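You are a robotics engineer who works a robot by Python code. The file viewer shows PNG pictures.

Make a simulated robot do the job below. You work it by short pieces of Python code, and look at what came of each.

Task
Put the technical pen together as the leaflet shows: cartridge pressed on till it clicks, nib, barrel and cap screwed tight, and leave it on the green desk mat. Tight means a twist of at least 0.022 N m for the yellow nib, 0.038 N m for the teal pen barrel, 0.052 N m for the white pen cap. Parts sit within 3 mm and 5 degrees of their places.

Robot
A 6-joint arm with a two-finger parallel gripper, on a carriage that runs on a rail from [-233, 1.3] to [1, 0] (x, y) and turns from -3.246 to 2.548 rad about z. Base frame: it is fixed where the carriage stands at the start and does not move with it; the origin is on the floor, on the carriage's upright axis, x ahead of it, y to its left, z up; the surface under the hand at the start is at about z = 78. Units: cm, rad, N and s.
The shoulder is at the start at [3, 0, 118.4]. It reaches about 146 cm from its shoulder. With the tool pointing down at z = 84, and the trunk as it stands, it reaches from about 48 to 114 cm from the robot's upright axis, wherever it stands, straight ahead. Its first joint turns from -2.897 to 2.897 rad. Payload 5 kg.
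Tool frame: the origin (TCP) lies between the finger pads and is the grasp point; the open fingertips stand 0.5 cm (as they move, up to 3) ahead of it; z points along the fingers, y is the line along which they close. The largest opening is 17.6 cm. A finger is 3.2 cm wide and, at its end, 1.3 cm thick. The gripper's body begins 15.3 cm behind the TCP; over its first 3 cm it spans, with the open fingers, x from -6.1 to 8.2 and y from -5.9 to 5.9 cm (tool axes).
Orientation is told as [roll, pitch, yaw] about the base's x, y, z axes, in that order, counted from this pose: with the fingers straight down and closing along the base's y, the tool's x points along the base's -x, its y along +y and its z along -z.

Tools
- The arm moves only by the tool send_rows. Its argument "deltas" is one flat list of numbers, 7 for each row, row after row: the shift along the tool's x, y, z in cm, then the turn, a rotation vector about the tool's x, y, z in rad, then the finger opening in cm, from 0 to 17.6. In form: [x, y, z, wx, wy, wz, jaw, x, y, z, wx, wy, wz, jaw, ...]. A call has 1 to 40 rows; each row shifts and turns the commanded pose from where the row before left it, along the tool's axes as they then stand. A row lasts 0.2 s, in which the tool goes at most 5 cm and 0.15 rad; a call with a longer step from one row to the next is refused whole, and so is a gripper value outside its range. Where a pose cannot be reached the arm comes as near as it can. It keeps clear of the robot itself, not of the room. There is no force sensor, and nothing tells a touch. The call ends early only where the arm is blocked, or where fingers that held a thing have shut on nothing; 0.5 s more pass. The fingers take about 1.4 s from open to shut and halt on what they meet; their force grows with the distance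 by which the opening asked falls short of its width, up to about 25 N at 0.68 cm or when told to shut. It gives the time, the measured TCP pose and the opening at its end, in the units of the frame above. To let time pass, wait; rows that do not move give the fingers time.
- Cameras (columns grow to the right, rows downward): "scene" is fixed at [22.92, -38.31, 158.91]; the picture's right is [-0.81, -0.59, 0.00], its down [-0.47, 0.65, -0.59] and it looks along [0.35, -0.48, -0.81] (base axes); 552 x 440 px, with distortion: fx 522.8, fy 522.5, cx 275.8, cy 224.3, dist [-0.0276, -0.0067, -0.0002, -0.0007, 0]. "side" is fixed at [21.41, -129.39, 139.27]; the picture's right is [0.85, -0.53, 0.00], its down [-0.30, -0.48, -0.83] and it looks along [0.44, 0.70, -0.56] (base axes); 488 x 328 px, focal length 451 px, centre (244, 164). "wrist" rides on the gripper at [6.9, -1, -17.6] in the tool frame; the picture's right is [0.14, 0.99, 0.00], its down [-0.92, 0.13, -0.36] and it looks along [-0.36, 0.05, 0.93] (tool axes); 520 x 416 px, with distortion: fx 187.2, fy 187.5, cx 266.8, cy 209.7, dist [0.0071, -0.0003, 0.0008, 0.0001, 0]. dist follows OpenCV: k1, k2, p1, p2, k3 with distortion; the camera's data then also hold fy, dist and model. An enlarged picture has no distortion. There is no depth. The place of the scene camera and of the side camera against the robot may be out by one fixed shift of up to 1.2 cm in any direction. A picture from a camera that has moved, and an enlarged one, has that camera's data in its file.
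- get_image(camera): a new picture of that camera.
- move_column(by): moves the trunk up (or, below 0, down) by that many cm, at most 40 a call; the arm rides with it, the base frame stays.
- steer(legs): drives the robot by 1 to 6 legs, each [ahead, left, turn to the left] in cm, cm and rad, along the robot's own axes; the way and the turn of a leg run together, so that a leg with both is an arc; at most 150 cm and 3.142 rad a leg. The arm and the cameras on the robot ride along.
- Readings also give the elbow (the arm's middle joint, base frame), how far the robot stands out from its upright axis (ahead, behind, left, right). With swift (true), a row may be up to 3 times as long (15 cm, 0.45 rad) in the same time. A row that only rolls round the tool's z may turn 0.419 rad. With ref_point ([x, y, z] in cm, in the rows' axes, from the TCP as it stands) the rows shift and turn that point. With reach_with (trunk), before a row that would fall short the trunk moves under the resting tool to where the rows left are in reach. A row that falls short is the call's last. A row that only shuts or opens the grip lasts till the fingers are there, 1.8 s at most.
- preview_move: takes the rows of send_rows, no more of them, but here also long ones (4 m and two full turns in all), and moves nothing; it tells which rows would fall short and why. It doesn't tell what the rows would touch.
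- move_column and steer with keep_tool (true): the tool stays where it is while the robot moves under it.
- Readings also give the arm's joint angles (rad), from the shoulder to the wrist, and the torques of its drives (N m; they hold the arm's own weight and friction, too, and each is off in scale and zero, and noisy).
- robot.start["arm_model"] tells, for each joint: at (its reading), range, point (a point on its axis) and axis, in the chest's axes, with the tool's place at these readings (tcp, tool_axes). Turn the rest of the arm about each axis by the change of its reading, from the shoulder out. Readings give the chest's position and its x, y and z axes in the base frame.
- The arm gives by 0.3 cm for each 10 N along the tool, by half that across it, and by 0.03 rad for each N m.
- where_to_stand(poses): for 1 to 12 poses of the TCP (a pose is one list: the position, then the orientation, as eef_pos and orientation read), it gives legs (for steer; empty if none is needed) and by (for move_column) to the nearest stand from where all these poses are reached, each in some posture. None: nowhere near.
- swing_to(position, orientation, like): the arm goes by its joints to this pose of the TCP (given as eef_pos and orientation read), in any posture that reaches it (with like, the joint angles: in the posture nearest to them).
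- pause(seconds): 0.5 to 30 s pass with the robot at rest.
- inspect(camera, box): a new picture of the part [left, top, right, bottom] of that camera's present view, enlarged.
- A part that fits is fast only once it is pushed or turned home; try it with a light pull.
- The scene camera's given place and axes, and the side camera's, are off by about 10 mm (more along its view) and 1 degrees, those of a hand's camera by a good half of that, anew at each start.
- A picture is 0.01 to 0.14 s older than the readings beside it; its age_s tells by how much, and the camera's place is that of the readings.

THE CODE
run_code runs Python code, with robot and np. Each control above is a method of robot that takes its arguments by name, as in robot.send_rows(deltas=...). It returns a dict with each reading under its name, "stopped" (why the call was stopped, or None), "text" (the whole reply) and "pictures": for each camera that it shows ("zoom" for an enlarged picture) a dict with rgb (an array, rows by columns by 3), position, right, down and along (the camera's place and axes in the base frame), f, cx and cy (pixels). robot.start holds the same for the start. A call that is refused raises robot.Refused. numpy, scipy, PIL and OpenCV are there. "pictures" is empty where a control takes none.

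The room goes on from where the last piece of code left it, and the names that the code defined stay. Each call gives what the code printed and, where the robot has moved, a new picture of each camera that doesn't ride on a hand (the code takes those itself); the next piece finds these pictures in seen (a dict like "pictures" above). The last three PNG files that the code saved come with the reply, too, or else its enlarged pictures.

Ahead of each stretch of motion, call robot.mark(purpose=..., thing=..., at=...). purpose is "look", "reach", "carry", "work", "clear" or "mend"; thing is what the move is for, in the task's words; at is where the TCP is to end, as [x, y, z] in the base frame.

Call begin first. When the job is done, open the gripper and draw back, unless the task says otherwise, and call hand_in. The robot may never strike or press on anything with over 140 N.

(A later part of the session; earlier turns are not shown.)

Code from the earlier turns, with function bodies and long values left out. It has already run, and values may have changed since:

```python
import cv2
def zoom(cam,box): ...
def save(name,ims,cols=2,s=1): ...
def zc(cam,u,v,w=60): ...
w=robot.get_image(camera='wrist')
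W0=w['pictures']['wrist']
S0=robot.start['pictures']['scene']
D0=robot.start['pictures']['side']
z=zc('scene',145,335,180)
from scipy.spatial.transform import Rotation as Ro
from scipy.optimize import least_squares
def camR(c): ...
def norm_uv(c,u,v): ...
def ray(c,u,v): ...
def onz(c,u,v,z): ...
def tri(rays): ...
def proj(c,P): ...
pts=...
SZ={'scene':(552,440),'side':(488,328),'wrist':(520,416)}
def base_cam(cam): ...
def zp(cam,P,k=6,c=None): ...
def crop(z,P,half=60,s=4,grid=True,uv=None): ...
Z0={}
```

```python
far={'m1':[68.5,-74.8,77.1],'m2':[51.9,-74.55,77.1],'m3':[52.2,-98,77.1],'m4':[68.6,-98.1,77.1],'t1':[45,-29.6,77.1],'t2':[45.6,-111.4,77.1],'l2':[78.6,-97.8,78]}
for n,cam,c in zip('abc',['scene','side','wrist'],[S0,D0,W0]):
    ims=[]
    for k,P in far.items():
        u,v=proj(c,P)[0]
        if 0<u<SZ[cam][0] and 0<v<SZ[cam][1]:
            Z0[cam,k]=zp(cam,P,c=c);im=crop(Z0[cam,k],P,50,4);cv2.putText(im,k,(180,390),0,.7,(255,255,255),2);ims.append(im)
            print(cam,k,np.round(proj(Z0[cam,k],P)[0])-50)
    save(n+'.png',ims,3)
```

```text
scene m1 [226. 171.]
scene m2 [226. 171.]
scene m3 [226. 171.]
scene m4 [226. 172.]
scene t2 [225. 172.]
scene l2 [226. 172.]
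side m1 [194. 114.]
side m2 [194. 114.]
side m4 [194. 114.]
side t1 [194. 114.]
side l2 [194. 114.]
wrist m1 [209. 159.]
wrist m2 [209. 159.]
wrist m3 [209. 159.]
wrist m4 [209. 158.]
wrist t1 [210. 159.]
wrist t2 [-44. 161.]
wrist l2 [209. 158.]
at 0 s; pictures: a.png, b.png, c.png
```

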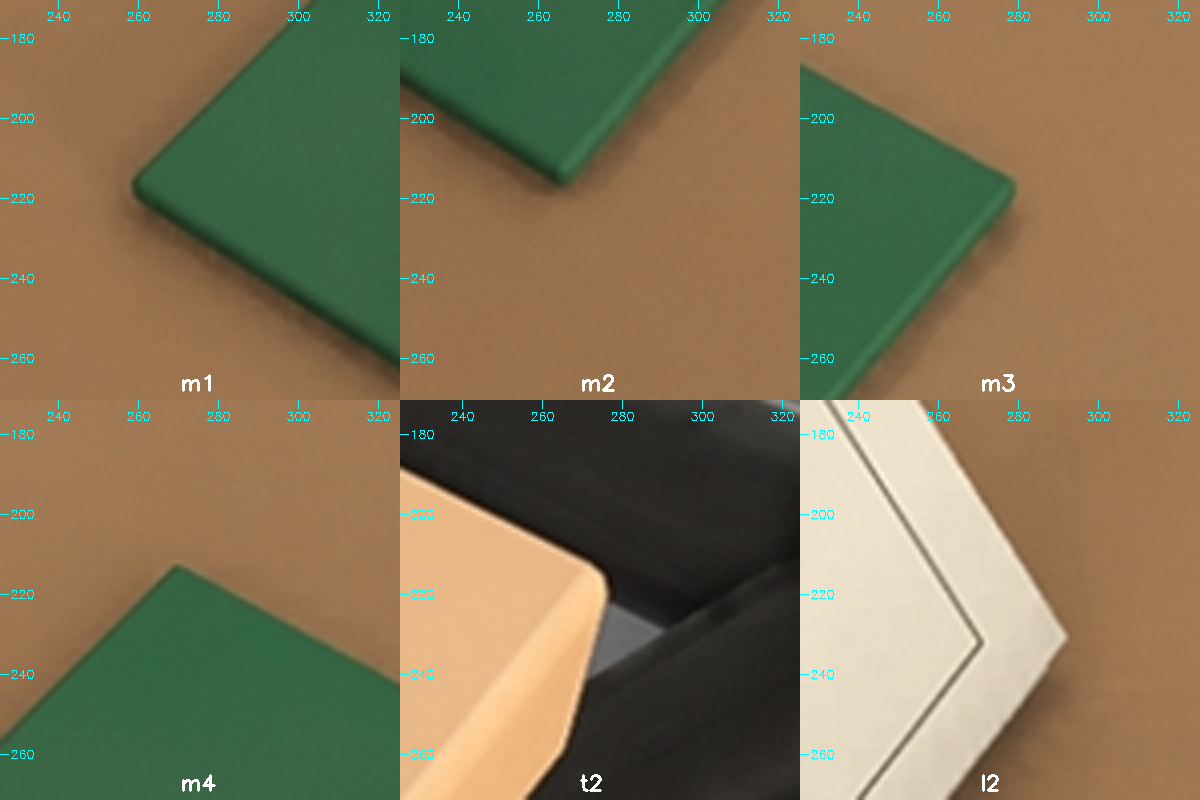

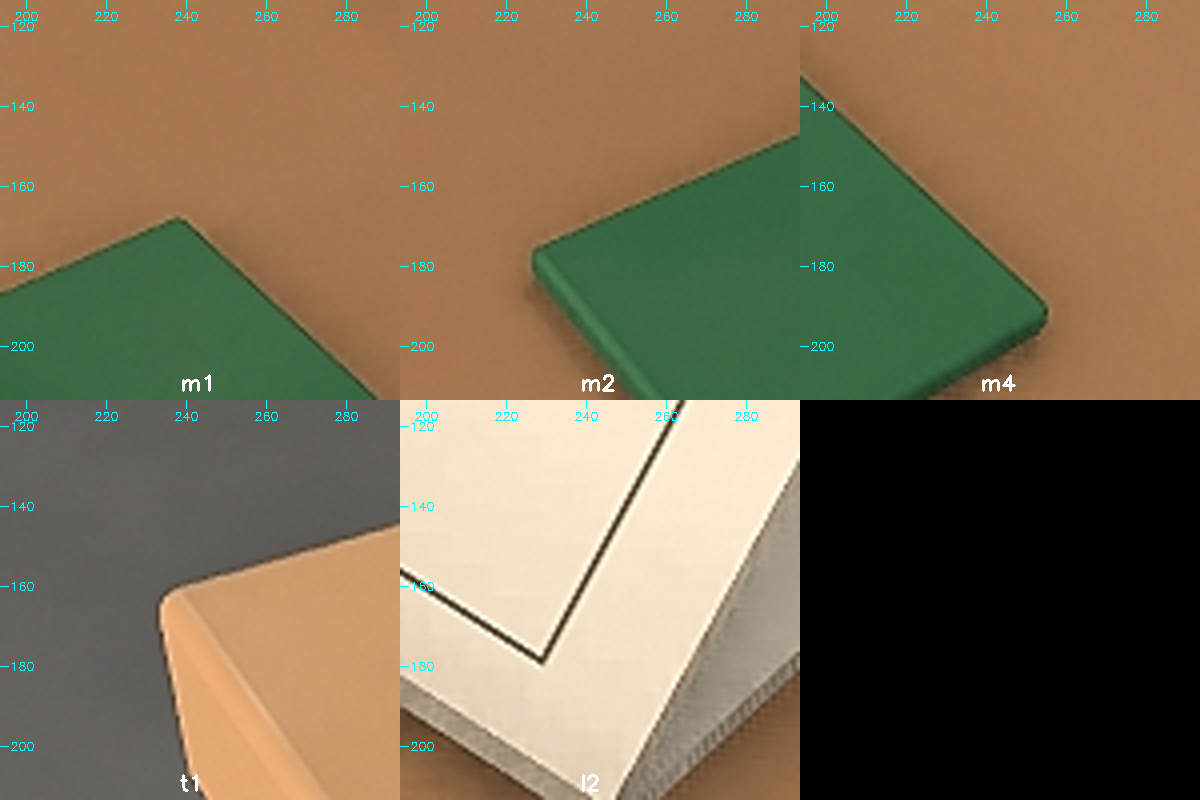

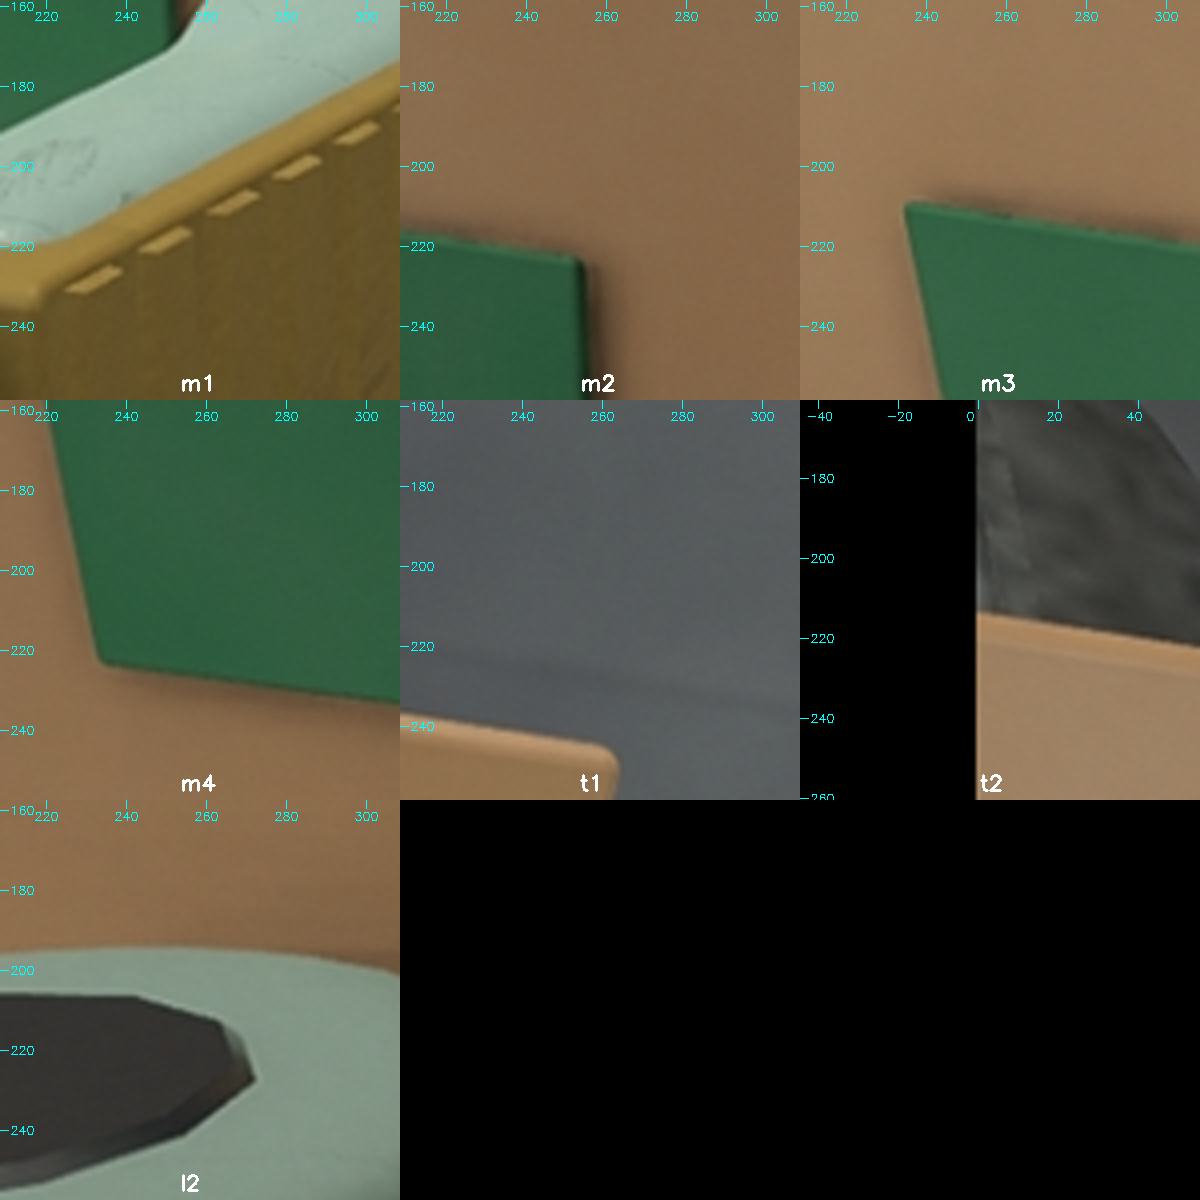

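```python
R_REF=np.diag([-1.,1,-1])
def o2R(o): return Ro.from_euler('xyz',o).as_matrix()@R_REF
def R2o(R): return Ro.from_matrix(R@R_REF.T).as_euler('xyz')
p0=np.array(robot.start['eef_pos']);R0=o2R(robot.start['orientation'])
print('cam in tool',R0.T@(W0['position']-p0));print((R0.T@camR(W0)).T)
TS={'scene':(552,443),'side':(488,328),'wrist':(520,417)}
OBS=[] # (name, picture, u, v, sigma)
def addm(cam,d):
    for k,(X,Y) in d.items():
        x=(X+.5)/1.5-.5;y=(Y+.5)/1.5-.5;w,h=TS[cam];t='ABCD'[int(x//w)+2*int(y//h)]
        OBS.append((k,Z0[cam,t],x%w,y%h,.7))
addm('scene',{'H0pp':(270,405),'H0pm':(331,339),'H0mm':(388,387),'H0mp':(327,454),'Rpp':(144,444),'nibtip':(505,127),'H2pp':(1181,339),'H2pm':(1219,298),'H2mm':(1257,328),'H2mp':(1219,369),'cart':(1374,51),'sec':(887,96),'H4pp':(424,994),'H4mm':(529,980),'H4mp':(480,1033),'bar':(433,829),'Rpm':(485,845),'Rmm':(638,950),'cap':(1312,792),'l1':(1117,873)})
addm('side',{'H0mp':(282,221),'H0pp':(331,205),'H0pm':(354,229),'H0mm':(305,245),'Rmp':(212,204),'Rpp':(344,164),'nibtip':(399,241),'H2mp':(1047,248),'H2pp':(1082,236),'H2pm':(1099,255),'H2mm':(1064,267),'cart':(1167,240),'bar':(1272,252),'sec':(1298,72),'H4mp':(342,865),'H4mm':(374,895),'H4pm':(426,874),'Rmm':(365,957),'Rpm':(512,898),'cap':(567,588),'l1':(1232,741)})
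addm('wrist',{'H0mm':(419,324),'H0mp':(468,331),'H0pp':(462,376),'H0pm':(414,370),'H2mm':(99,285),'H2mp':(133,290),'H2pp':(131,322),'H2pm':(98,317),'Rpp':(510,424),'nibtip':(275,345),'cart':(980,343),'cap':(940,585),'sec':(1167,592),'bar':(277,984),'H4mm':(328,913),'H4mp':(377,920),'H4pp':(376,966),'l1':(1137,1071)})
for cam,k,u,v,s in [('scene','m1',258,215.5,1.5),('scene','m2',266,213,1.5),('scene','m3',279.5,215.5,1.5),('scene','m4',269.5,211.5,1.5),('scene','l2',271,232,.5),('side','m1',238,166.5,1.5),('side','m2',226,175.5,1.5),('side','m4',256,189.5,1.5),('side','l2',229,179,.5),('wrist','m2',254,224,1.5),('wrist','m3',233.5,210.5,1.5),('wrist','m4',232.5,223.5,1.5)]:
    OBS.append((k,Z0[cam,k],u,v,s))
CAL={'scene':np.zeros(6),'side':np.zeros(6),'wrist':np.zeros(6)}
def corr(c,cal=None,cam=None):
    d=(cal or CAL)[cam or c['cam']];R=c['R'] if 'R' in c else c.setdefault('R',camR(c))
    return np.array(c['position'])+R@d[:3],R@Ro.from_rotvec(d[3:]).as_matrix()
def cc(c,cal=None,cam=None):
    p,R=corr(c,cal,cam);o=dict(c);o.update(position=p,right=R[:,0],down=R[:,1],along=R[:,2],R=R);return o
names=sorted({o[0] for o in OBS if sum(q[0]==o[0] for q in OBS)>1})
P0={n:tri([ray(o[1],o[2],o[3]) for o in OBS if o[0]==n])[0] for n in names}
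def res(x):
    cal={'scene':x[:6],'side':x[6:12],'wrist':x[12:18]};P=dict(zip(names,x[18:].reshape(-1,3)));r=[]
    for n,c,u,v,s in OBS:
        if n in P:
            p,R=corr(c,cal);q=(P[n]-p)@R;r+=[(c['cx']+c['f']*q[0]/q[2]-u)/s,(c['cy']+c['f']*q[1]/q[2]-v)/s]
    for k,(a,b) in {'scene':(.8,.012),'side':(.8,.012),'wrist':(.35,.006)}.items(): r+=list(cal[k][:3]/a)+list(cal[k][3:]/b)
    zs=np.array([P[n][2] for n in names if n[0] in 'HR']);r+=list((zs-zs.mean())/.01)
    zs=np.array([P[n][2] for n in names if n[0]=='m']);r+=list((zs-zs.mean())/.01)
    return np.array(r)
s=least_squares(res,np.r_[np.zeros(18),np.concatenate([P0[n] for n in names])]);print(s.cost,len(s.fun))
CAL={'scene':s.x[:6],'side':s.x[6:12],'wrist':s.x[12:18]};print(CAL)
PT=dict(zip(names,s.x[18:].reshape(-1,3)))
for n in names:print(n,PT[n])
save('a.png',[zoom('side',[125,0,215,60]),zoom('scene',[80,150,190,250]),zoom('wrist',[120,170,207,240]),zoom('wrist',[325,200,412,270])],2,1.4)
```

```text
cam in tool [  6.858  -1.164 -17.59 ]
[[ 0.14   0.99  -0.001]
 [-0.922  0.13  -0.363]
 [-0.36   0.052  0.932]]
23.023119369138527 174
{'scene': array([-0.002,  0.074, -1.032,  0.001,  0.005,  0.004]), 'side': array([0.447, 0.267, 0.822, 0.004, 0.003, 0.002]), 'wrist': array([-0.136, -0.074, -0.007,  0.01 ,  0.005,  0.002])}
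H0mm [ 59.938 -45.457  78.394]
H0mp [ 59.947 -43.993  78.39 ]
H0pm [ 61.4   -45.46   78.395]
H0pp [ 61.407 -44.002  78.392]
H2mm [ 60.077 -55.247  78.397]
H2mp [ 60.099 -54.247  78.392]
H2pm [ 61.072 -55.256  78.396]
H2pp [ 61.094 -54.259  78.392]
H4mm [ 59.797 -65.498  78.394]
H4mp [ 59.794 -64.068  78.388]
H4pp [ 61.238 -64.068  78.393]
Rmm [ 58.485 -67.261  78.389]
Rpm [ 62.493 -67.296  78.392]
Rpp [ 62.702 -42.248  78.387]
bar [ 60.478 -64.767  84.546]
cap [ 68.308 -60.757  81.253]
cart [ 60.53  -59.774  81.844]
l1 [ 72.077 -58.129  77.965]
l2 [ 78.265 -97.932  77.956]
m1 [ 68.921 -74.881  77.115]
m2 [ 51.945 -74.728  77.114]
m3 [ 51.767 -98.724  77.115]
m4 [ 68.746 -98.908  77.116]
nibtip [ 60.627 -49.739  80.684]
sec [ 67.7   -54.055  80.982]
at 0 s; pictures: a.png
```

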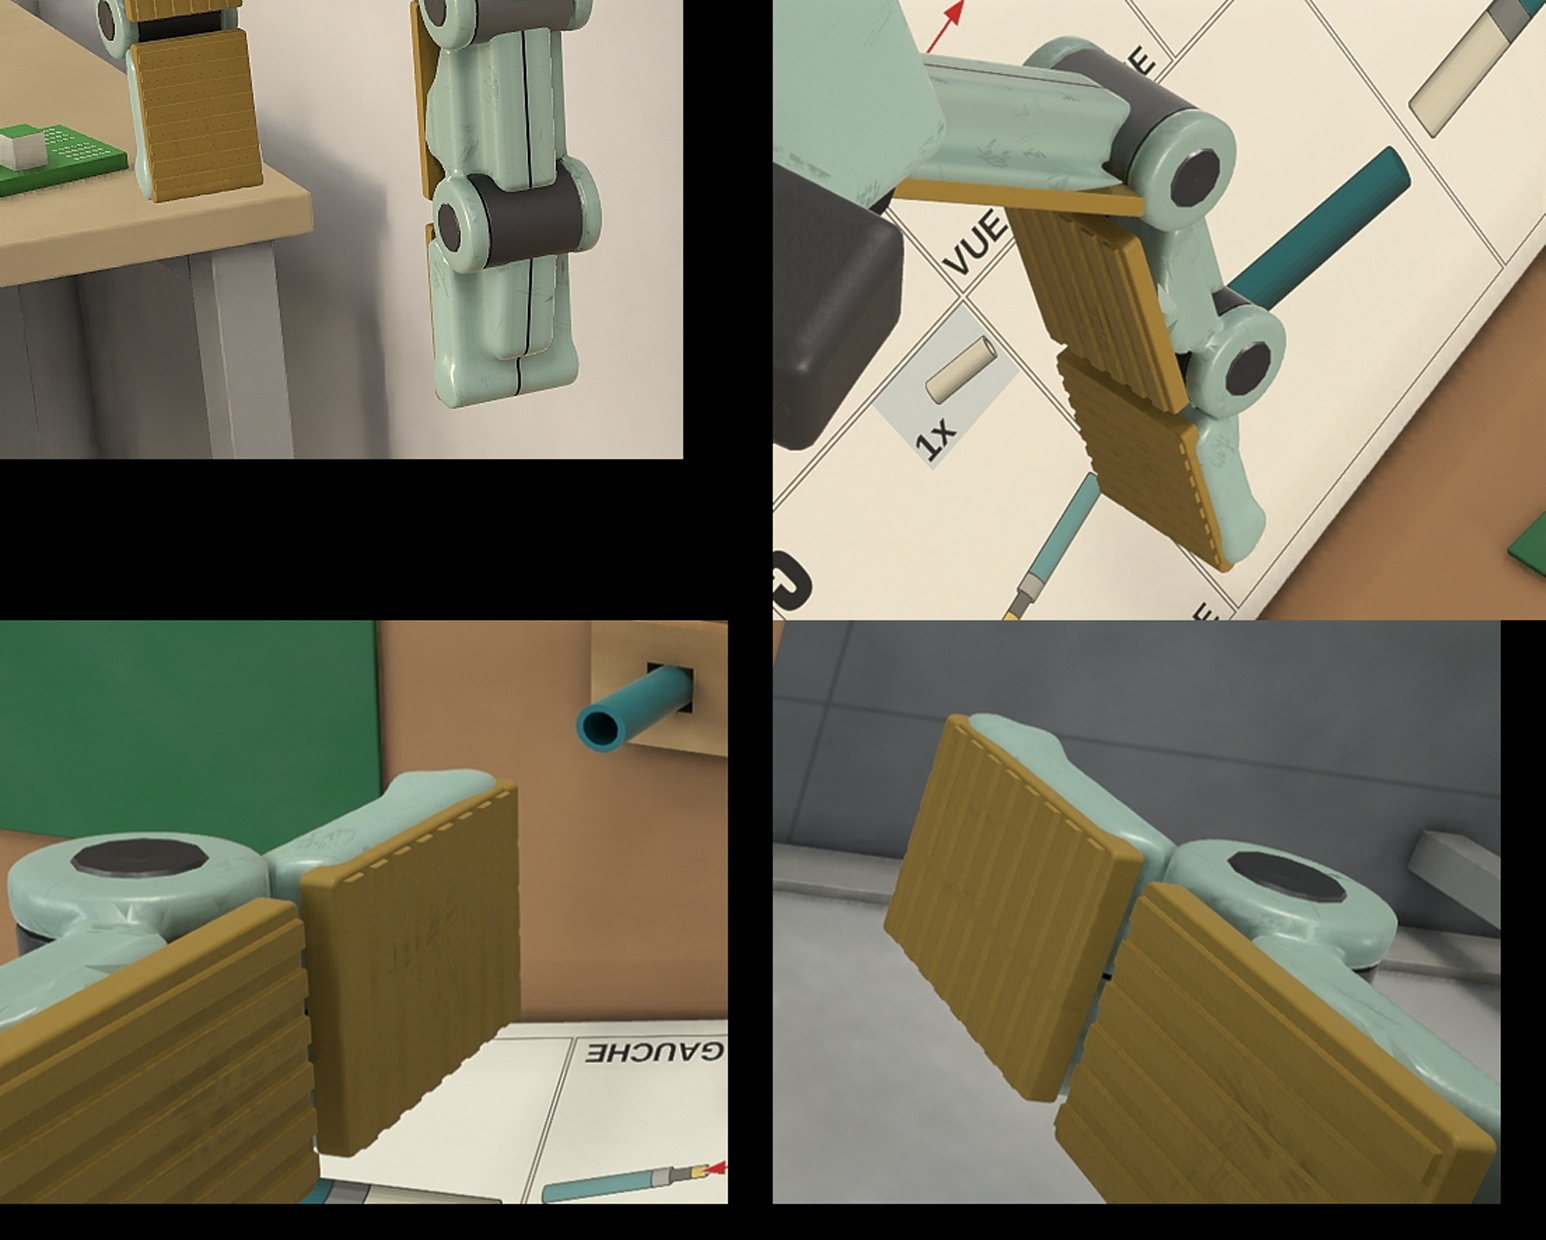

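```python
F0=[zoom('side',[125,0,215,60]),zoom('scene',[80,150,190,250]),zoom('wrist',[120,170,207,240]),zoom('wrist',[325,200,412,270])]
for z,cam in zip(F0,['side','scene','wrist','wrist']): z['cam']=cam;print(z['rgb'].shape)
def mark(im,c,P,u0,v0,s,col=(255,0,0),r=2):
    for u,v in proj(c,P):
        cv2.circle(im,(int(round((u-u0+.5)*s-.5)),int(round((v-v0+.5)*s-.5))),r,col,-1)
    return im
def cropm(z,Pc,P,half=60,s=4,r=2,col=(255,0,0),grid=True):
    c=cc(z);u,v=np.round(proj(c,Pc)[0]);hx,hy=(half,half) if np.isscalar(half) else half
    im=crop(c,Pc,half,s,grid)
    return mark(im,c,P,u-hx,v-hy,s,col,r) if P is not None else im
def T0(q): return p0+np.atleast_2d(q)@R0.T
ims=[]
for z,sy in [(F0[0],1),(F0[0],-1),(F0[1],-1),(F0[2],-1),(F0[3],1)]:
    ims.append(cropm(z,T0([0,sy*8.8,.5]),T0([[1.6,sy*8.8,.5],[-1.6,sy*8.8,.5]]),100,2.5))
save('a.png',ims,3)
```

```text
(328, 488, 3)
(443, 552, 3)
(417, 520, 3)
(417, 520, 3)
at 0 s; pictures: a.png
```

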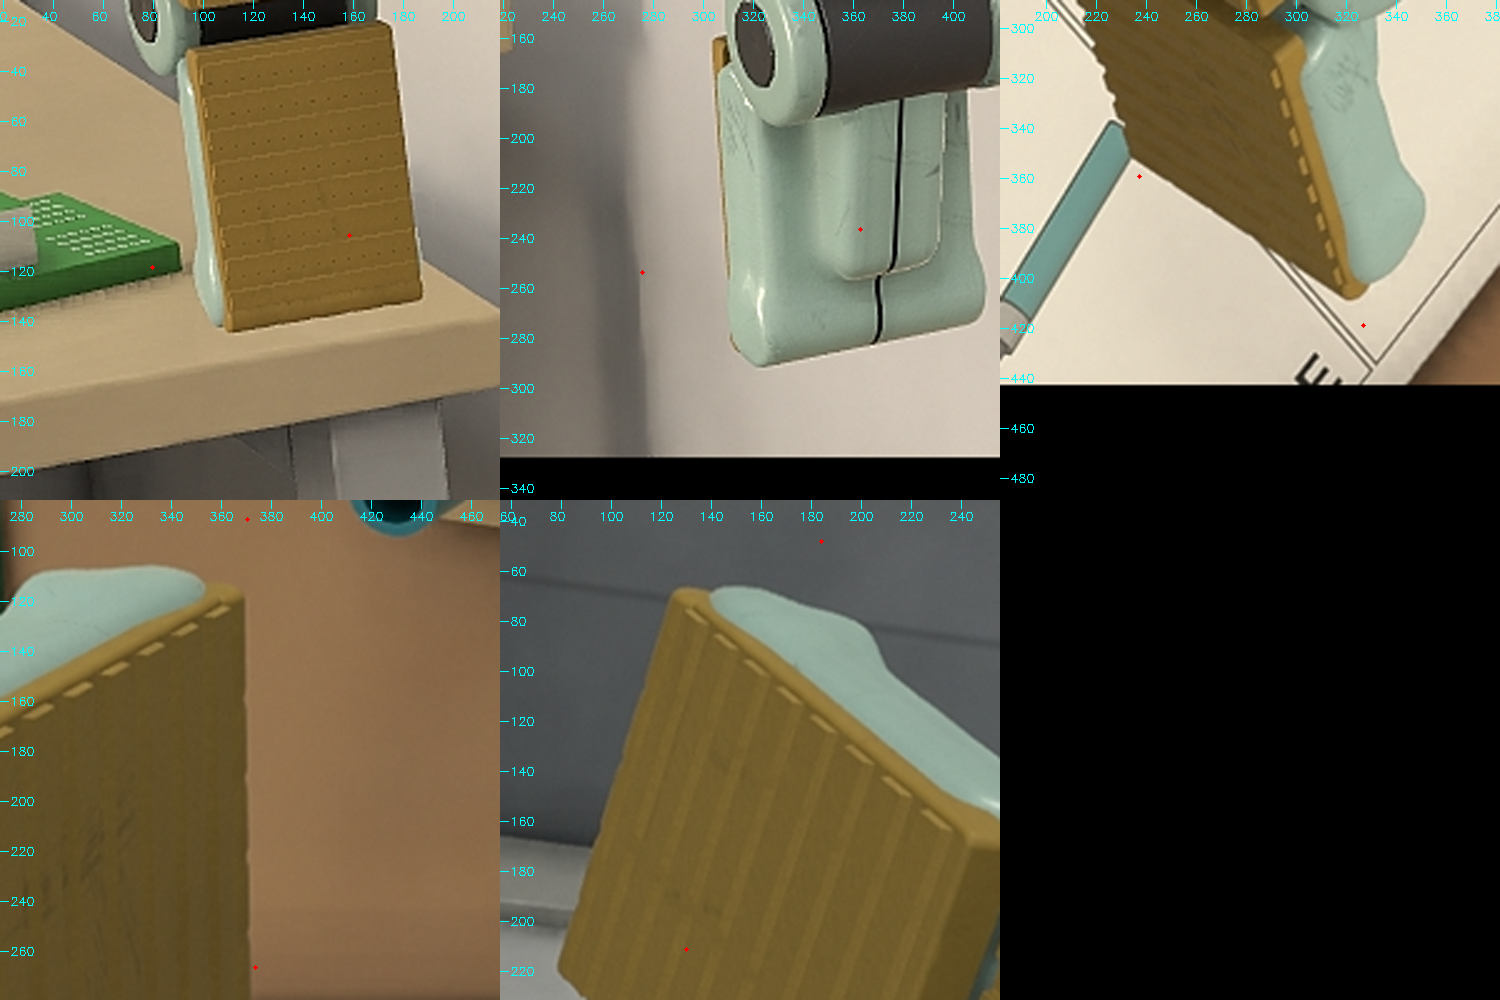

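```python
FOBS=[] # (state id, sx, sy, picture,u,v,sigma)
for z,sx,sy,u,v in [(F0[0],1,1,111,144),(F0[0],-1,1,188,131),(F0[0],1,-1,311,284),(F0[1],1,-1,322,410),(F0[1],-1,-1,232,351),(F0[2],1,-1,369,117),(F0[2],-1,-1,372,285),(F0[3],1,1,124,68),(F0[3],-1,1,78,221)]:
    FOBS.append((0,sx,sy,z,u,v,1.5))
ST={0:dict(p=p0,R=R0,w=17.6,tip=(.5,.05))}
def pj(c,P,cal):
    p,R=corr(c,cal);q=(P-p)@R;return np.array([c['cx']+c['f']*q[0]/q[2],c['cy']+c['f']*q[1]/q[2]])
def res(x):
    cal={'scene':x[:6],'side':x[6:12],'wrist':x[12:18]};hw,ho,tp=x[18:21];P=dict(zip(names,x[21:].reshape(-1,3)));r=[]
    for i,sx,sy,c,u,v,s in FOBS:
        r+=list((pj(c,ST[i]['p']+ST[i]['R']@[sx*hw,sy*ho,tp],cal)-[u,v])/s)
    for n,c,u,v,s in OBS:
        if n in P: r+=list((pj(c,P[n],cal)-[u,v])/s)
    r+=[(hw-1.58)/.05,(ho-8.8)/.05,(tp-.5)/.05]
    for k,(a,b) in {'scene':(1,.015),'side':(1,.015),'wrist':(.5,.008)}.items(): r+=list(cal[k][:3]/a)+list(cal[k][3:]/b)
    zs=np.array([P[n][2] for n in names if n[0] in 'HR']);r+=list((zs-zs.mean())/.01)
    zs=np.array([P[n][2] for n in names if n[0]=='m']);r+=list((zs-zs.mean())/.01)
    return np.array(r)
s=least_squares(res,np.r_[np.zeros(18),1.6,8.8,.5,np.concatenate([P0[n] for n in names])]);print(s.cost,len(s.fun),s.fun[:18],s.x[18:21])
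CAL={'scene':s.x[:6],'side':s.x[6:12],'wrist':s.x[12:18]};print(CAL)
PT=dict(zip(names,s.x[21:].reshape(-1,3)))
sd=np.sqrt(np.diag(np.linalg.inv(s.jac.T@s.jac)));print(sd[:24])
for n in names:print(n,PT[n])
```

```text
27.903835050809413 195 [-0.42   0.368  0.335  0.012  0.1   -0.505 -0.486 -0.015  0.798  0.386 -0.03   0.092 -0.122 -0.061  0.514 -0.064 -0.335  0.257] [1.594 8.777 0.512]
{'scene': array([ 0.241,  0.274, -1.831,  0.001,  0.006,  0.004]), 'side': array([-0.766, -0.782,  1.081,  0.004,  0.002,  0.003]), 'wrist': array([ 0.377, -0.328, -1.087,  0.015,  0.006,  0.003])}
[0.247 0.17  0.302 0.002 0.004 0.002 0.196 0.192 0.517 0.002 0.002 0.002 0.061 0.077 0.109 0.004 0.002 0.001 0.014 0.042 0.05  0.115 0.071 0.198]
H0mm [ 58.883 -45.049  79.776]
H0mp [ 58.893 -43.601  79.772]
H0pm [ 60.328 -45.053  79.776]
H0pp [ 60.336 -43.611  79.773]
H2mm [ 59.013 -54.734  79.778]
H2mp [ 59.035 -53.745  79.774]
H2pm [ 59.997 -54.744  79.778]
H2pp [ 60.019 -53.758  79.774]
H4mm [ 58.728 -64.876  79.775]
H4mp [ 58.727 -63.461  79.77 ]
H4pp [ 60.153 -63.46   79.774]
Rmm [ 57.432 -66.618  79.77 ]
Rpm [ 61.394 -66.655  79.774]
Rpp [ 61.617 -41.878  79.769]
bar [ 59.416 -64.154  85.856]
cap [ 67.153 -60.19   82.596]
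cart [ 59.465 -59.214  83.185]
l1 [ 70.873 -57.592  79.344]
l2 [ 76.959 -96.966  79.339]
m1 [ 67.741 -74.162  78.51 ]
m2 [ 50.955 -74.006  78.509]
m3 [ 50.755 -97.754  78.51 ]
m4 [ 67.549 -97.918  78.51 ]
nibtip [ 59.566 -49.286  82.039]
sec [ 66.555 -53.561  82.329]
at 0 s; pictures: none, as the robot has not moved
```

```python
from scipy.ndimage import map_coordinates, gaussian_filter
def unit(v): v=np.array(v,float);return v/np.linalg.norm(v)
def hit_cyl(P,C,o,u,a,b,r):
    # does the segment P->C pass through the solid cylinder
    d=C-P;d=d/np.linalg.norm(d,axis=1)[:,None];q=P-o
    qa=q@u;da=d@u;qp=q-np.outer(qa,u);dp=d-np.outer(da,u)
    A=(dp*dp).sum(1);B=(qp*dp).sum(1);Cc=(qp*qp).sum(1)-r*r;D=B*B-A*Cc;ok=D>0;sq=np.sqrt(np.maximum(D,0))
    t0=(-B-sq)/A;t1=(-B+sq)/A;s0=(a-qa)/da;s1=(b-qa)/da
    lo=np.maximum(np.maximum(t0,np.minimum(s0,s1)),0);hi=np.minimum(t1,np.maximum(s0,s1))
    return ok&(hi>lo)
def hit_box(P,C,p,R,lo,hi):
    q=(P-p)@R;d=(C-P)@R;t0=(np.array(lo)-q)/d;t1=(np.array(hi)-q)/d
    a=np.maximum(np.minimum(t0,t1).max(1),0);b=np.minimum(np.maximum(t0,t1).min(1),1);return b>a
def curves(C,o,u,cyls,circs):
    v=C-o;e1=unit(v-(v@u)*u);e2=np.cross(u,e1);dist=v@e1;P=[];T=[]
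    for a,b,r,n in cyls:
        ca=r/dist;sa=np.sqrt(1-ca*ca)
        for sg in (1,-1):
            for t in (np.arange(n)+.5)/n*.84+.08:
                P.append(o+u*(a+(b-a)*t)+r*(ca*e1+sg*sa*e2));T.append(u)
    for a,r,n in circs:
        for t in (np.arange(n)+.5)/n*2*np.pi:
            P.append(o+u*a+r*(np.cos(t)*e1+np.sin(t)*e2));T.append(-np.sin(t)*e1+np.cos(t)*e2)
    return np.array(P),np.array(T)
def edge_search(z,uv,nr,L):
    if 'sm' not in z: z['sm']=gaussian_filter(z['rgb'].astype(float),(.6,.6,0))
    ts=np.arange(-L-.5,L+.51,.25);tg=np.c_[-nr[:,1],nr[:,0]];pr=0
    for k in (-1,0,1):
        Q=uv[:,None,:]+ts[None,:,None]*nr[:,None,:]+k*tg[:,None,:]
        pr=pr+np.stack([map_coordinates(z['sm'][...,ch],[Q[...,1],Q[...,0]],order=1,mode='nearest') for ch in range(3)],-1)/3
    g=np.linalg.norm(pr[:,4:]-pr[:,:-4],axis=2);t=ts[2:-2]
    i=(g*np.exp(-.5*(t/(L*1.0))**2)).argmax(1);out=[];gm=[]
    for k,j in enumerate(i):
        a=max(j-3,0);b=min(j+4,len(t));j=a+g[k,a:b].argmax();a=max(j-4,0);b=min(j+5,len(t))
        w=np.maximum(g[k,a:b]-.6*g[k,j],1e-9);out.append((w*t[a:b]).sum()/w.sum());gm.append(g[k,j])
    return np.array(out),np.array(gm)
def fit_rev(model,x0,pics,boxes=(),Ls=(8,4,2.5,2),prior=None,show=None,half=90,s=3,gmin=4,verbose=True):
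    x=np.array(x0,float);cs=[cc(z) for z in pics]
    for L in Ls:
        data=[]
        for z,c in zip(pics,cs):
            o,u,cyls,circs=model(x);P,T=curves(c['position'],o,u,cyls,circs);vis=np.ones(len(P),bool)
            for a,b,r,n in cyls: vis&=~hit_cyl(P,c['position'],o,u,a+.004,b-.004,r-.004)
            for bx in boxes: vis&=~hit_box(P,c['position'],*bx)
            uv=proj(c,P);t=proj(c,P+.01*T)-uv;t/=np.linalg.norm(t,axis=1)[:,None];nr=np.c_[-t[:,1],t[:,0]]
            h,w=z['rgb'].shape[:2];vis&=(uv[:,0]>3)&(uv[:,0]<w-4)&(uv[:,1]>3)&(uv[:,1]<h-4)
            d,g=edge_search(z,uv,nr,L);vis&=g>gmin
            data.append((vis,uv+nr*d[:,None],nr))
        def f(x):
            r=[]
            for c,(vis,e,nr) in zip(cs,data):
                P,_=curves(c['position'],*model(x));r.append(((proj(c,P)-e)*nr).sum(1)[vis])
            r.append((x-np.array(x0))/(np.array(prior) if prior is not None else 1.))
            return np.concatenate(r)
        sol=least_squares(f,x,loss='soft_l1' if L>3 else 'cauchy',f_scale=.6);x=sol.x
    if verbose: print('n',[int(d[0].sum()) for d in data],'med',np.median(abs(sol.fun)).round(2),'x',x)
    if show is not None:
        for z,c,(vis,e,nr) in zip(pics,cs,data):
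            P,_=curves(c['position'],*model(x))
            show.append(cropm(z,P.mean(0),P[vis] if vis.any() else None,half,s,1))
    return x
UP=np.array([0,0,1.]);ZT=78.28;ZR=79.775
def m_sec(x):
    return np.array(x[:3]),UP,[(0,x[3],x[7],8),(x[3],x[4],x[8],8),(x[4],x[5]-.1,x[9],5),(x[5],x[6]-.1,x[10],5)],[(0,x[7],24),(x[3],x[8],24),(x[4],x[8],24),(x[4],x[9],20),(x[6],x[10]-.06,12)]
sh=[]
xs=fit_rev(m_sec,[66.55,-53.56,ZT,1.4,2.5,3.3,4.05,.425,.65,.45,.25],[Z0[c,'D'] for c in ['scene','side','wrist']],Ls=(3,2,2),show=sh,half=65,s=4)
def m_tube(x): return np.array(x[:3]),UP,[(-x[3],0,x[4],20)],[(0,x[4],30),(0,x[5],24)]
def m_cap(x): return np.array(x[:3]),UP,[(-x[3],0,x[4],20)],[(0,x[4],30),(0,x[5],24),(-x[3],x[4],30)]
xc=fit_rev(m_cap,[*PT['cap'],4.3,.66,.47],[Z0[c,'D'] for c in ['scene','side','wrist']],Ls=(3,2,2),show=sh,half=65,s=4)
def m_tubet(x): return np.array(x[:3]),unit([x[6],x[7],1]),[(-x[3],0,x[4],20)],[(0,x[4],30),(0,x[5],24)]
xb=fit_rev(m_tubet,[*PT['bar'],5.5,.66,.47,0,0],[Z0[c,'C'] for c in ['scene','side','wrist']],Ls=(3,2,2))
xk=fit_rev(m_tubet,[*PT['cart'],3,.42,.27,0,0],[Z0[c,'C'] for c in ['scene','side','wrist']],Ls=(3,2,2))
def m_nib(x): return np.array(x[:3]),UP,[(0,x[3],x[4],8)],[(0,x[4],30),(x[3],x[4],30),(x[3],x[5],16)]
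xn=fit_rev(m_nib,[*PT['nibtip'][:2],ZR,.8,.48,.33],[Z0[c,'A'] for c in ['scene','side','wrist']],Ls=(3,2,2),show=sh,half=43,s=6)
save('a.png',sh,3)
```

```text
n [106, 112, 102] med 0.24 x [ 66.58  -53.579  78.195   1.387   2.59    3.3     4.153   0.45    0.676   0.456   0.26 ]
n [107, 110, 108] med 0.27 x [ 67.163 -60.2    82.577   4.269   0.697   0.49 ]
n [92, 93, 92] med 0.22 x [ 59.422 -64.159  85.86    5.501   0.683   0.481  -0.     -0.001]
n [93, 94, 94] med 0.25 x [ 59.47  -59.207  83.181   3.      0.412   0.271   0.004   0.001]
n [78, 76, 78] med 0.31 x [ 59.556 -49.289  79.804   1.001   0.459   0.34 ]
at 0 s; pictures: a.png
```

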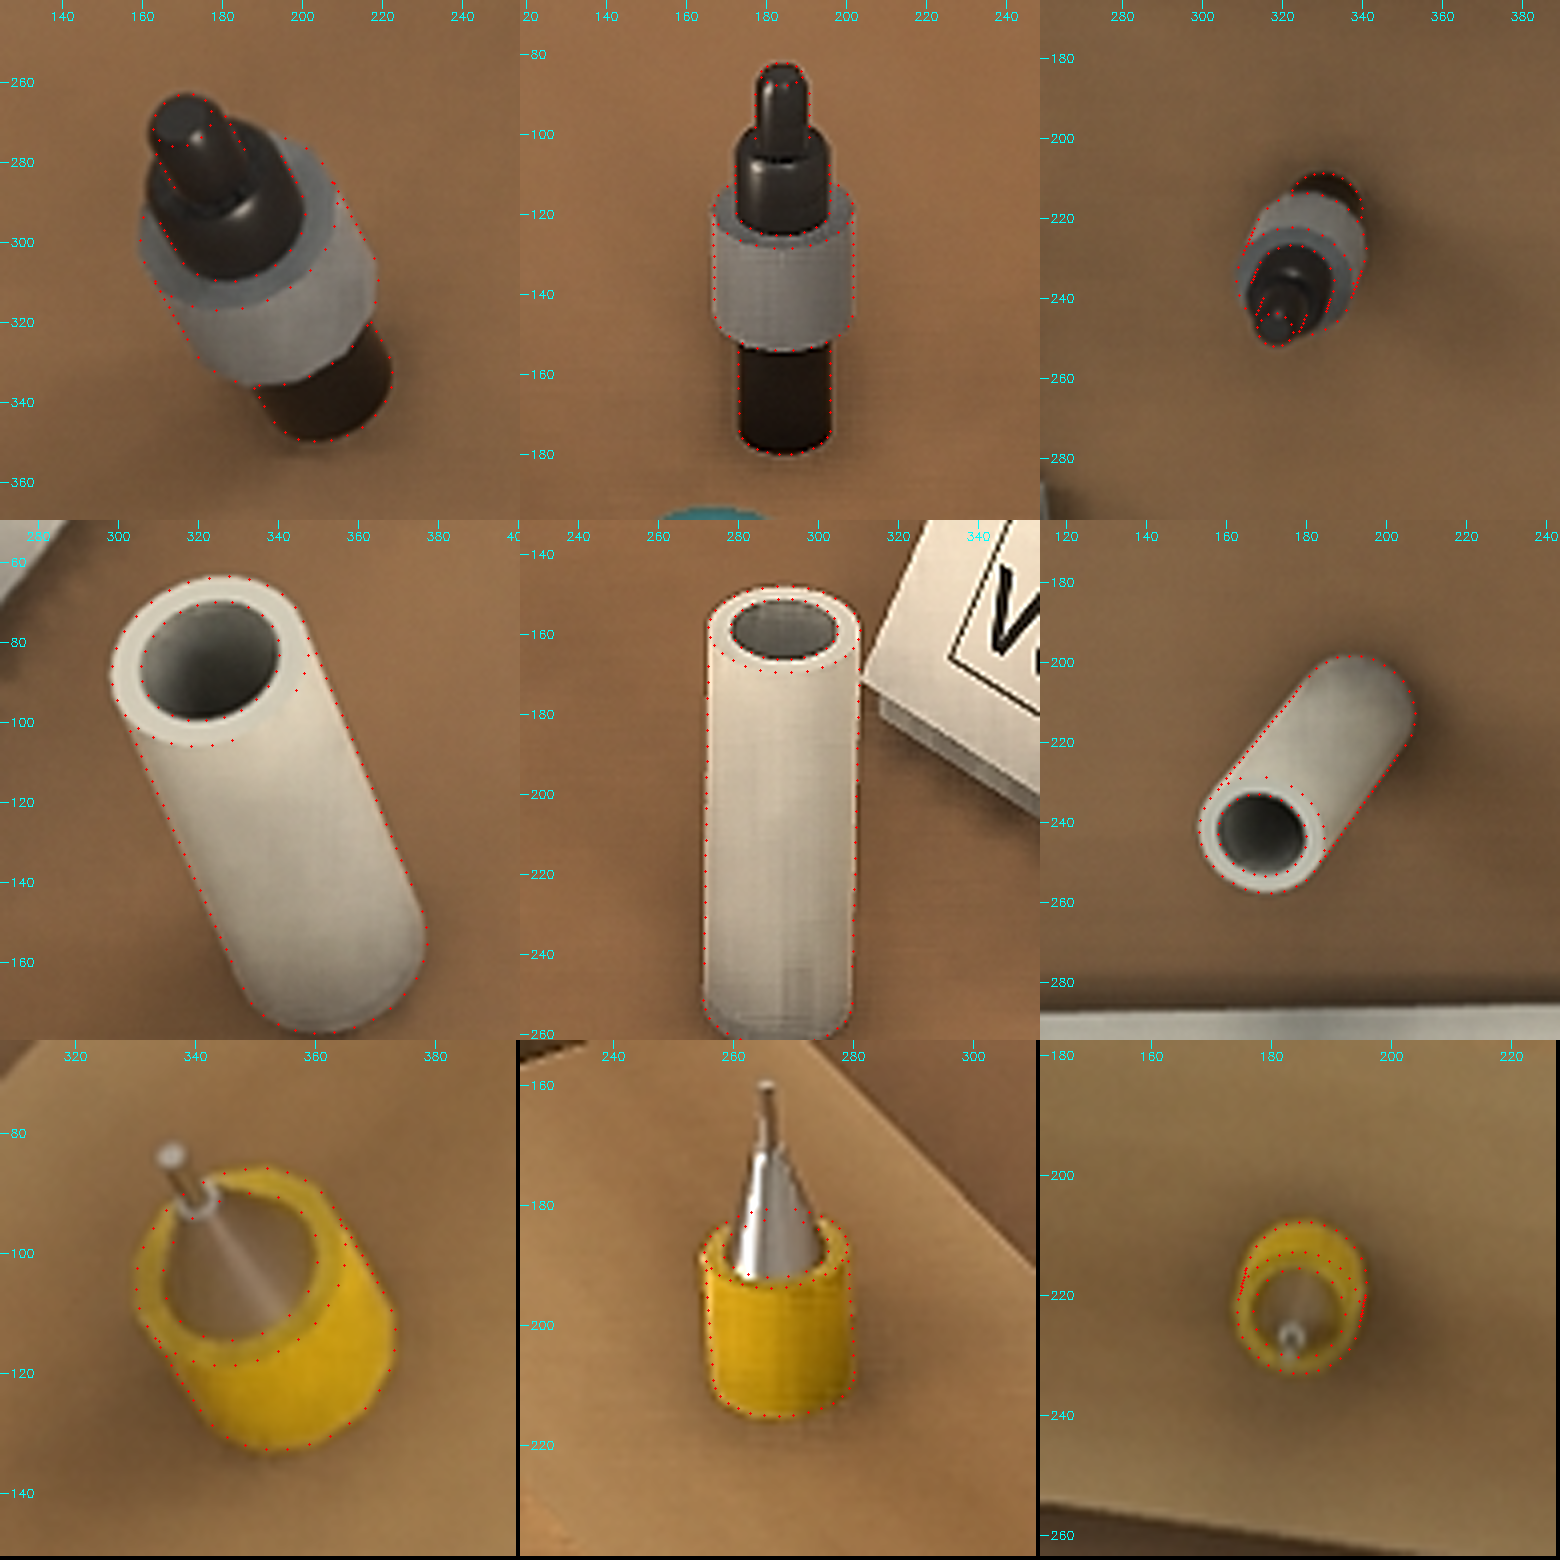

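```python
from scipy.interpolate import PchipInterpolator
from scipy.spatial.transform import Slerp
print('desk edge',onz(cc(Z0['side','t1']),234,162,78.2),onz(cc(Z0['scene','t2']),277,214,78.2),onz(cc(S0,cam='scene'),185,439,77))
CMD=dict(p=p0.copy(),R=R_REF.copy(),jaw=17.6);LOG=[]
rad=np.radians
def ori(pitch=0,yaw=0,roll=0):
    # pitch: fingers swing from down toward +x; yaw about base z; roll about the tool's z (degrees)
    return Ro.from_euler('z',yaw,degrees=True).as_matrix()@Ro.from_euler('y',-pitch,degrees=True).as_matrix()@R_REF@Ro.from_euler('z',roll,degrees=True).as_matrix()
def rows_of(poses,start=None):
    p,R=start or (CMD['p'],CMD['R']);rows=[]
    for q,Q,j in poses:
        rows.append([*(R.T@(q-p)),*Ro.from_matrix(R.T@Q).as_rotvec(),j]);p,R=q,Q
    return np.array(rows)
def path(wps,n,ref=(0,0,0),ease=.25):
    # wps: (s, point of ref, (pitch,yaw,roll), jaw), s from 0 to 1
    S=[w[0] for w in wps];Y=np.array([[*w[1],*w[2],w[3]] for w in wps],float)
    f=PchipInterpolator(S,Y);t=(np.arange(n)+.5)/n;v=np.minimum(1,np.minimum(t,1-t)/ease) if ease else np.ones(n);s=np.cumsum(v)/v.sum()
    out=[]
    for y in f(np.clip(s,0,1)):
        R=ori(*y[3:6]);out.append((y[:3]-R@np.array(ref,float),R,float(np.clip(round(y[6],3),0,17.6))))
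    return out
def run(poses,quiet=False):
    global LAST
    for i in range(0,len(poses),40):
        ch=poses[i:i+40];r=robot.send_rows(deltas=[float(v) for v in rows_of(ch).ravel()])
        CMD.update(p=ch[-1][0].copy(),R=ch[-1][1].copy(),jaw=ch[-1][2]);LAST=r
        e=np.array(r['eef_pos'])-CMD['p'];a=Ro.from_matrix(o2R(r['orientation'])@CMD['R'].T).as_rotvec()
        LOG.append(dict(cp=CMD['p'],cR=CMD['R'],r={k:v for k,v in r.items() if k!='pictures'}))
        if not quiet or r['stopped']: print('t',r['time_s'],'pos',r['eef_pos'],'err',e,'rot err',a,'grip',r['grip_width'],'\n  q',r['joint angles'],'tq',r['joint torques'],'stopped',r['stopped'])
        if r['stopped']: print(r['text']);raise RuntimeError('stopped')
    return r
def here(ref=(0,0,0)): return CMD['p']+CMD['R']@np.array(ref,float)
def mk(purpose,thing,poses): robot.mark(purpose=purpose,thing=thing,at=[round(float(v),2) for v in poses[-1][0]])
def prev(poses):
    r=robot.preview_move(deltas=[float(v) for v in rows_of(poses).ravel()]);print(r['text'])
def pose(P,ang,ref=(0,0,0),jaw=3):
    R=ori(*ang);return (np.array(P,float)-R@np.array(ref,float),R,jaw)
AM=robot.start['arm_model']
def fk(q,chest=np.array([0,0,118.4])):
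    R=np.eye(3);t=np.zeros(3);pts=[]
    for i in range(7):
        a=np.array(AM['axis'][i]);pt=np.array(AM['point'][i]);pts.append(R@pt+t+chest)
        if np.linalg.norm(a)<.5: continue
        Q=Ro.from_rotvec(unit(a)*(q[i]-AM['at'][i])).as_matrix();t=t+R@(pt-Q@pt);R=R@Q
    return R@np.array(AM['tcp'])+t+chest,R@np.array(AM['tool_axes']).T,np.array(pts)
def ik(p,R,q0):
    def f(x):
        a,b,_=fk(np.insert(x,2,0));return np.r_[(a-p)/30,Ro.from_matrix(b@R.T).as_rotvec()]
    s=least_squares(f,np.delete(q0,2));return np.insert(s.x,2,0)
def ikpath(poses,q=None,every=4):
    q=np.array(q if q is not None else LAST['joint angles'],float)
    for i,(p,R,j) in enumerate(poses):
        q=ik(p,R,q)
        if i%every==0 or i==len(poses)-1: print(i,p,q)
    return q
LAST=robot.start
K=(1.6,0,3)
seq=[pose([66.1,-53.6,79.3],(-6,0,0),K),pose([63,-53.6,86],(30,0,0),K),pose([54,-54,78.4],(84,0,0),K),pose([53,-54,78.4],(0,0,0),K),pose([55,-54,84],(45,0,0),K),pose([60,-54.2,80],(90,0,0),K)]
prev(seq);ikpath(seq,every=1)
```

```text
desk edge [ 44.93  -28.588  78.2  ] [  44.225 -111.495   78.2  ] [ 44.901 -46.108  77.   ]
would fall short: row 3, 4, 6 (row 3: joint 6 at its end (1 is at the shoulder); short by 10.0 cm and 0.646 rad; another posture of the arm reaches the last pose; with reach_with the robot looks for a place from which the rows are in reach)
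0 [ 68.005 -53.6    82.116] [ 0.664  0.974  0.     1.555 -0.101  0.697 -0.584]
1 [ 62.886 -53.6    89.398] [ 0.892  0.785  0.     2.021  1.599  0.4   -2.422]
2 [ 51.184 -54.     80.305] [ 1.299  1.317  0.     2.089  1.86   1.54  -3.396]
3 [ 54.6 -54.   81.4] [ 0.808  0.875  0.     1.879  3.141 -0.387 -3.949]
4 [ 54.01  -54.     87.253] [ 1.1    0.861  0.     2.198  5.105 -0.751 -6.175]
5 [ 57.  -54.2  81.6] [ 1.206  1.347  0.     2.024  5.068 -1.652 -6.498]
at 0 s; pictures: scene, side
```

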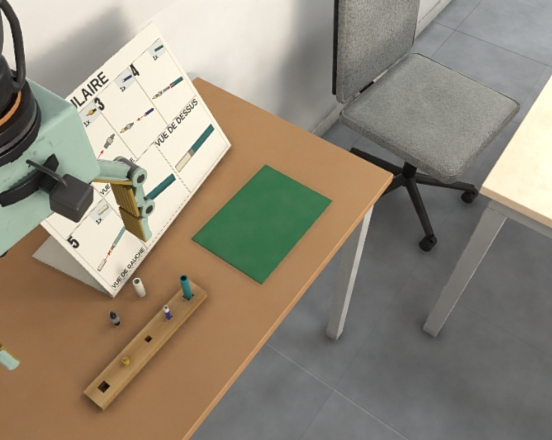

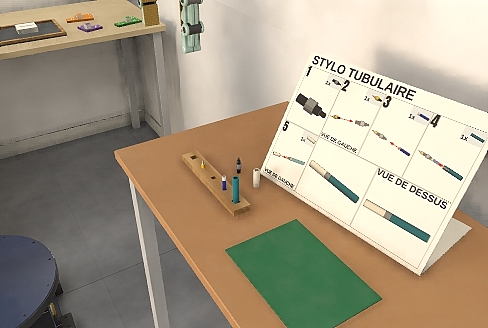

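```python
K=(-1.6,0,3)
seq=[pose([61,-50,101],(-3,8,90)),pose([66.1,-53.6,79.3],(-6,15,180),K),pose([63,-53.6,86],(30,0,180),K),pose([54,-54,78.4],(84,0,180),K),pose([53.5,-54,78.4],(40,0,180),K),pose([53,-54,78.4],(15,0,180),K),pose([53,-54,78.4],(0,0,180),K),pose([55,-54,84],(45,0,180),K),pose([60,-54.2,80],(90,0,180),K)]
prev(seq);ikpath(seq,every=1)
cS,cD,cW=cc(S0,cam='scene'),cc(D0,cam='side'),cc(W0,cam='wrist')
A=tri([ray(cS,229/2,591/2),ray(cD,521/2,346/2),ray(cW,453/2,436/2)])[0];B=tri([ray(cS,461/2,291/2),ray(cD,841/2,547/2)])[0]
C4=tri([ray(cS,270/2,140/2),ray(cD,869/2,243/2)]);print(A,B,C4)
nL=unit(np.cross(B-A,C4[0]-A));o,d=ray(cD,624/2,103/2);print('top left',o+d*((A-o)@nL)/(d@nL),nL)
z=Z0['scene','D'];save('a.png',[cropm(z,[66.58,-53.58,80.4],np.array([[66.58+.69*np.cos(a),-53.579+.69*np.sin(a),80.785] for a in rad(np.arange(0,360,30))]),50,8,2)])
```

```text
every row is in reach
0 [ 61. -50. 101.] [ 0.695  0.663  0.     1.764 -0.057  0.751  0.779]
1 [ 67.94  -53.107  82.116] [ 0.653  0.964  0.     1.584 -0.135  0.662  2.337]
2 [ 62.886 -53.6    89.398] [0.892 0.785 0.    2.021 1.599 0.4   0.719]
3 [ 51.184 -54.     80.305] [ 1.299  1.317  0.     2.089  1.86   1.54  -0.255]
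4 [ 52.797 -54.     81.727] [1.087 0.922 0.    2.176 2.008 0.679 0.06 ]
5 [ 53.769 -54.     81.712] [0.908 0.847 0.    2.026 1.104 0.231 1.158]
6 [ 54.6 -54.   81.4] [ 0.808  0.875  0.     1.879 -0.     0.387  2.333]
7 [ 54.01  -54.     87.253] [1.1   0.861 0.    2.198 1.964 0.751 0.108]
8 [ 57.  -54.2  81.6] [ 1.206  1.347  0.     2.024  1.927  1.652 -0.215]
[ 70.607 -56.851  78.547] [ 76.921 -97.776  78.775] (array([ 87.607, -86.161, 100.877]), array([0.114, 0.114]))
top left [ 84.896 -54.819 104.476] [-0.864 -0.131  0.486]
at 0 s; pictures: scene, side, a.png
```

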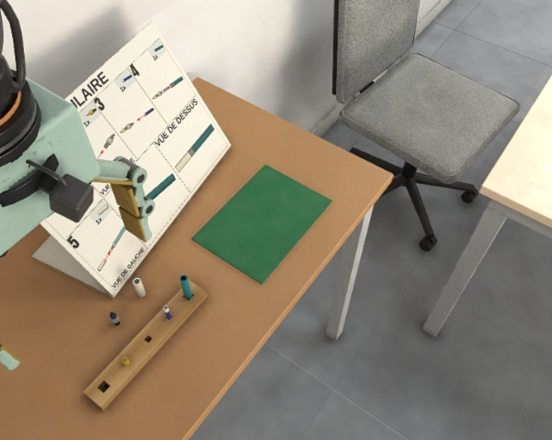

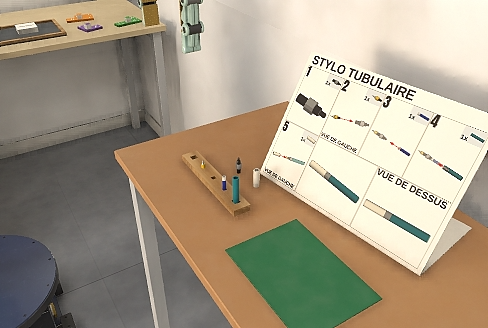

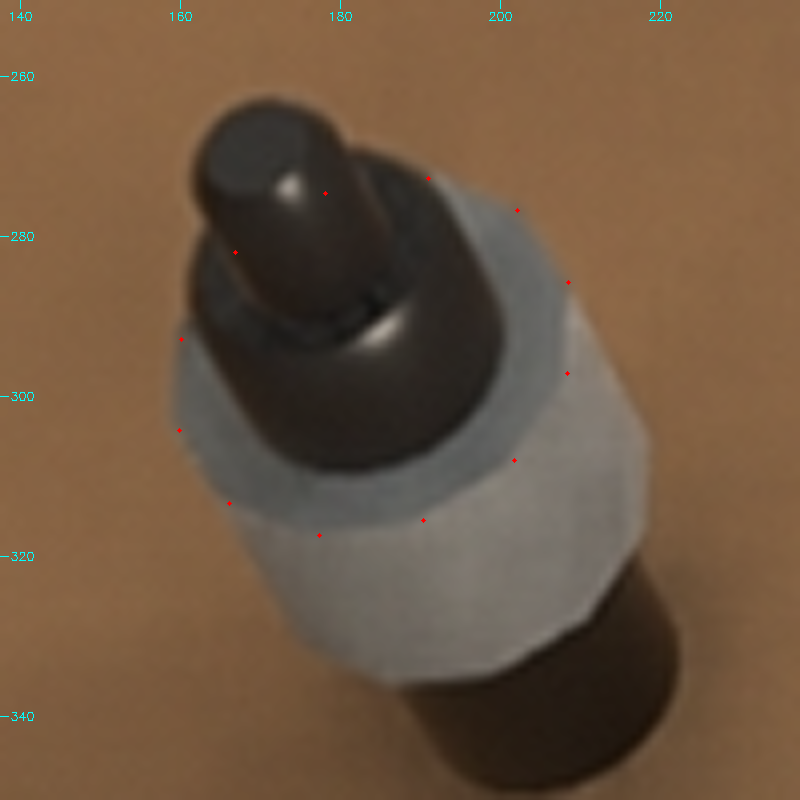

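```python
SEC=xs[:3].copy();yw=12
Kp=SEC+np.array([-.5*np.cos(rad(yw)),-.5*np.sin(rad(yw)),6.3])
A1=(-6,yw,180);pg=pose(Kp,A1,K)[0]
ps=path([(0,here(),(0,0,0),17.6),(.6,[62,-51,99],(-3,7,125),6),(1,pg,A1,3.2)],32)
print(np.linalg.norm(rows_of(ps)[:,3:6],axis=1).max())
mk('reach','grip section',ps);run(ps)
def state(): return dict(p=np.array(LAST['eef_pos']),R=o2R(LAST['orientation']),w=LAST['grip_width'],cp=CMD['p'].copy(),cR=CMD['R'].copy())
def wr():
    c=robot.get_image(camera='wrist')['pictures']['wrist'];c['cam']='wrist';return c
S0['cam']='scene';D0['cam']='side';W0['cam']='wrist'
def zq(cam,P,k=6,c=None): return zp(cam,P,k,cc(c or (wr() if cam=='wrist' else base_cam(cam))))
ST[1]=state();W1=wr()
save('a.png',[W1],1,2)
```

```text
0.1553439427932583
Traceback (most recent call last):
  File "code13", line 6, in <module>
    mk('reach','grip section',ps);run(ps)
                                  ~~~^^^^
  File "code11", line 25, in run
    ch=poses[i:i+40];r=robot.send_rows(deltas=[float(v) for v in rows_of(ch).ravel()])
                       ~~~~~~~~~~~~~~~^^^^^^^^^^^^^^^^^^^^^^^^^^^^^^^^^^^^^^^^^^^^^^^^
Refused: row 9 steps farther than a row can; nothing moved
at 0 s; pictures: scene, side
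```

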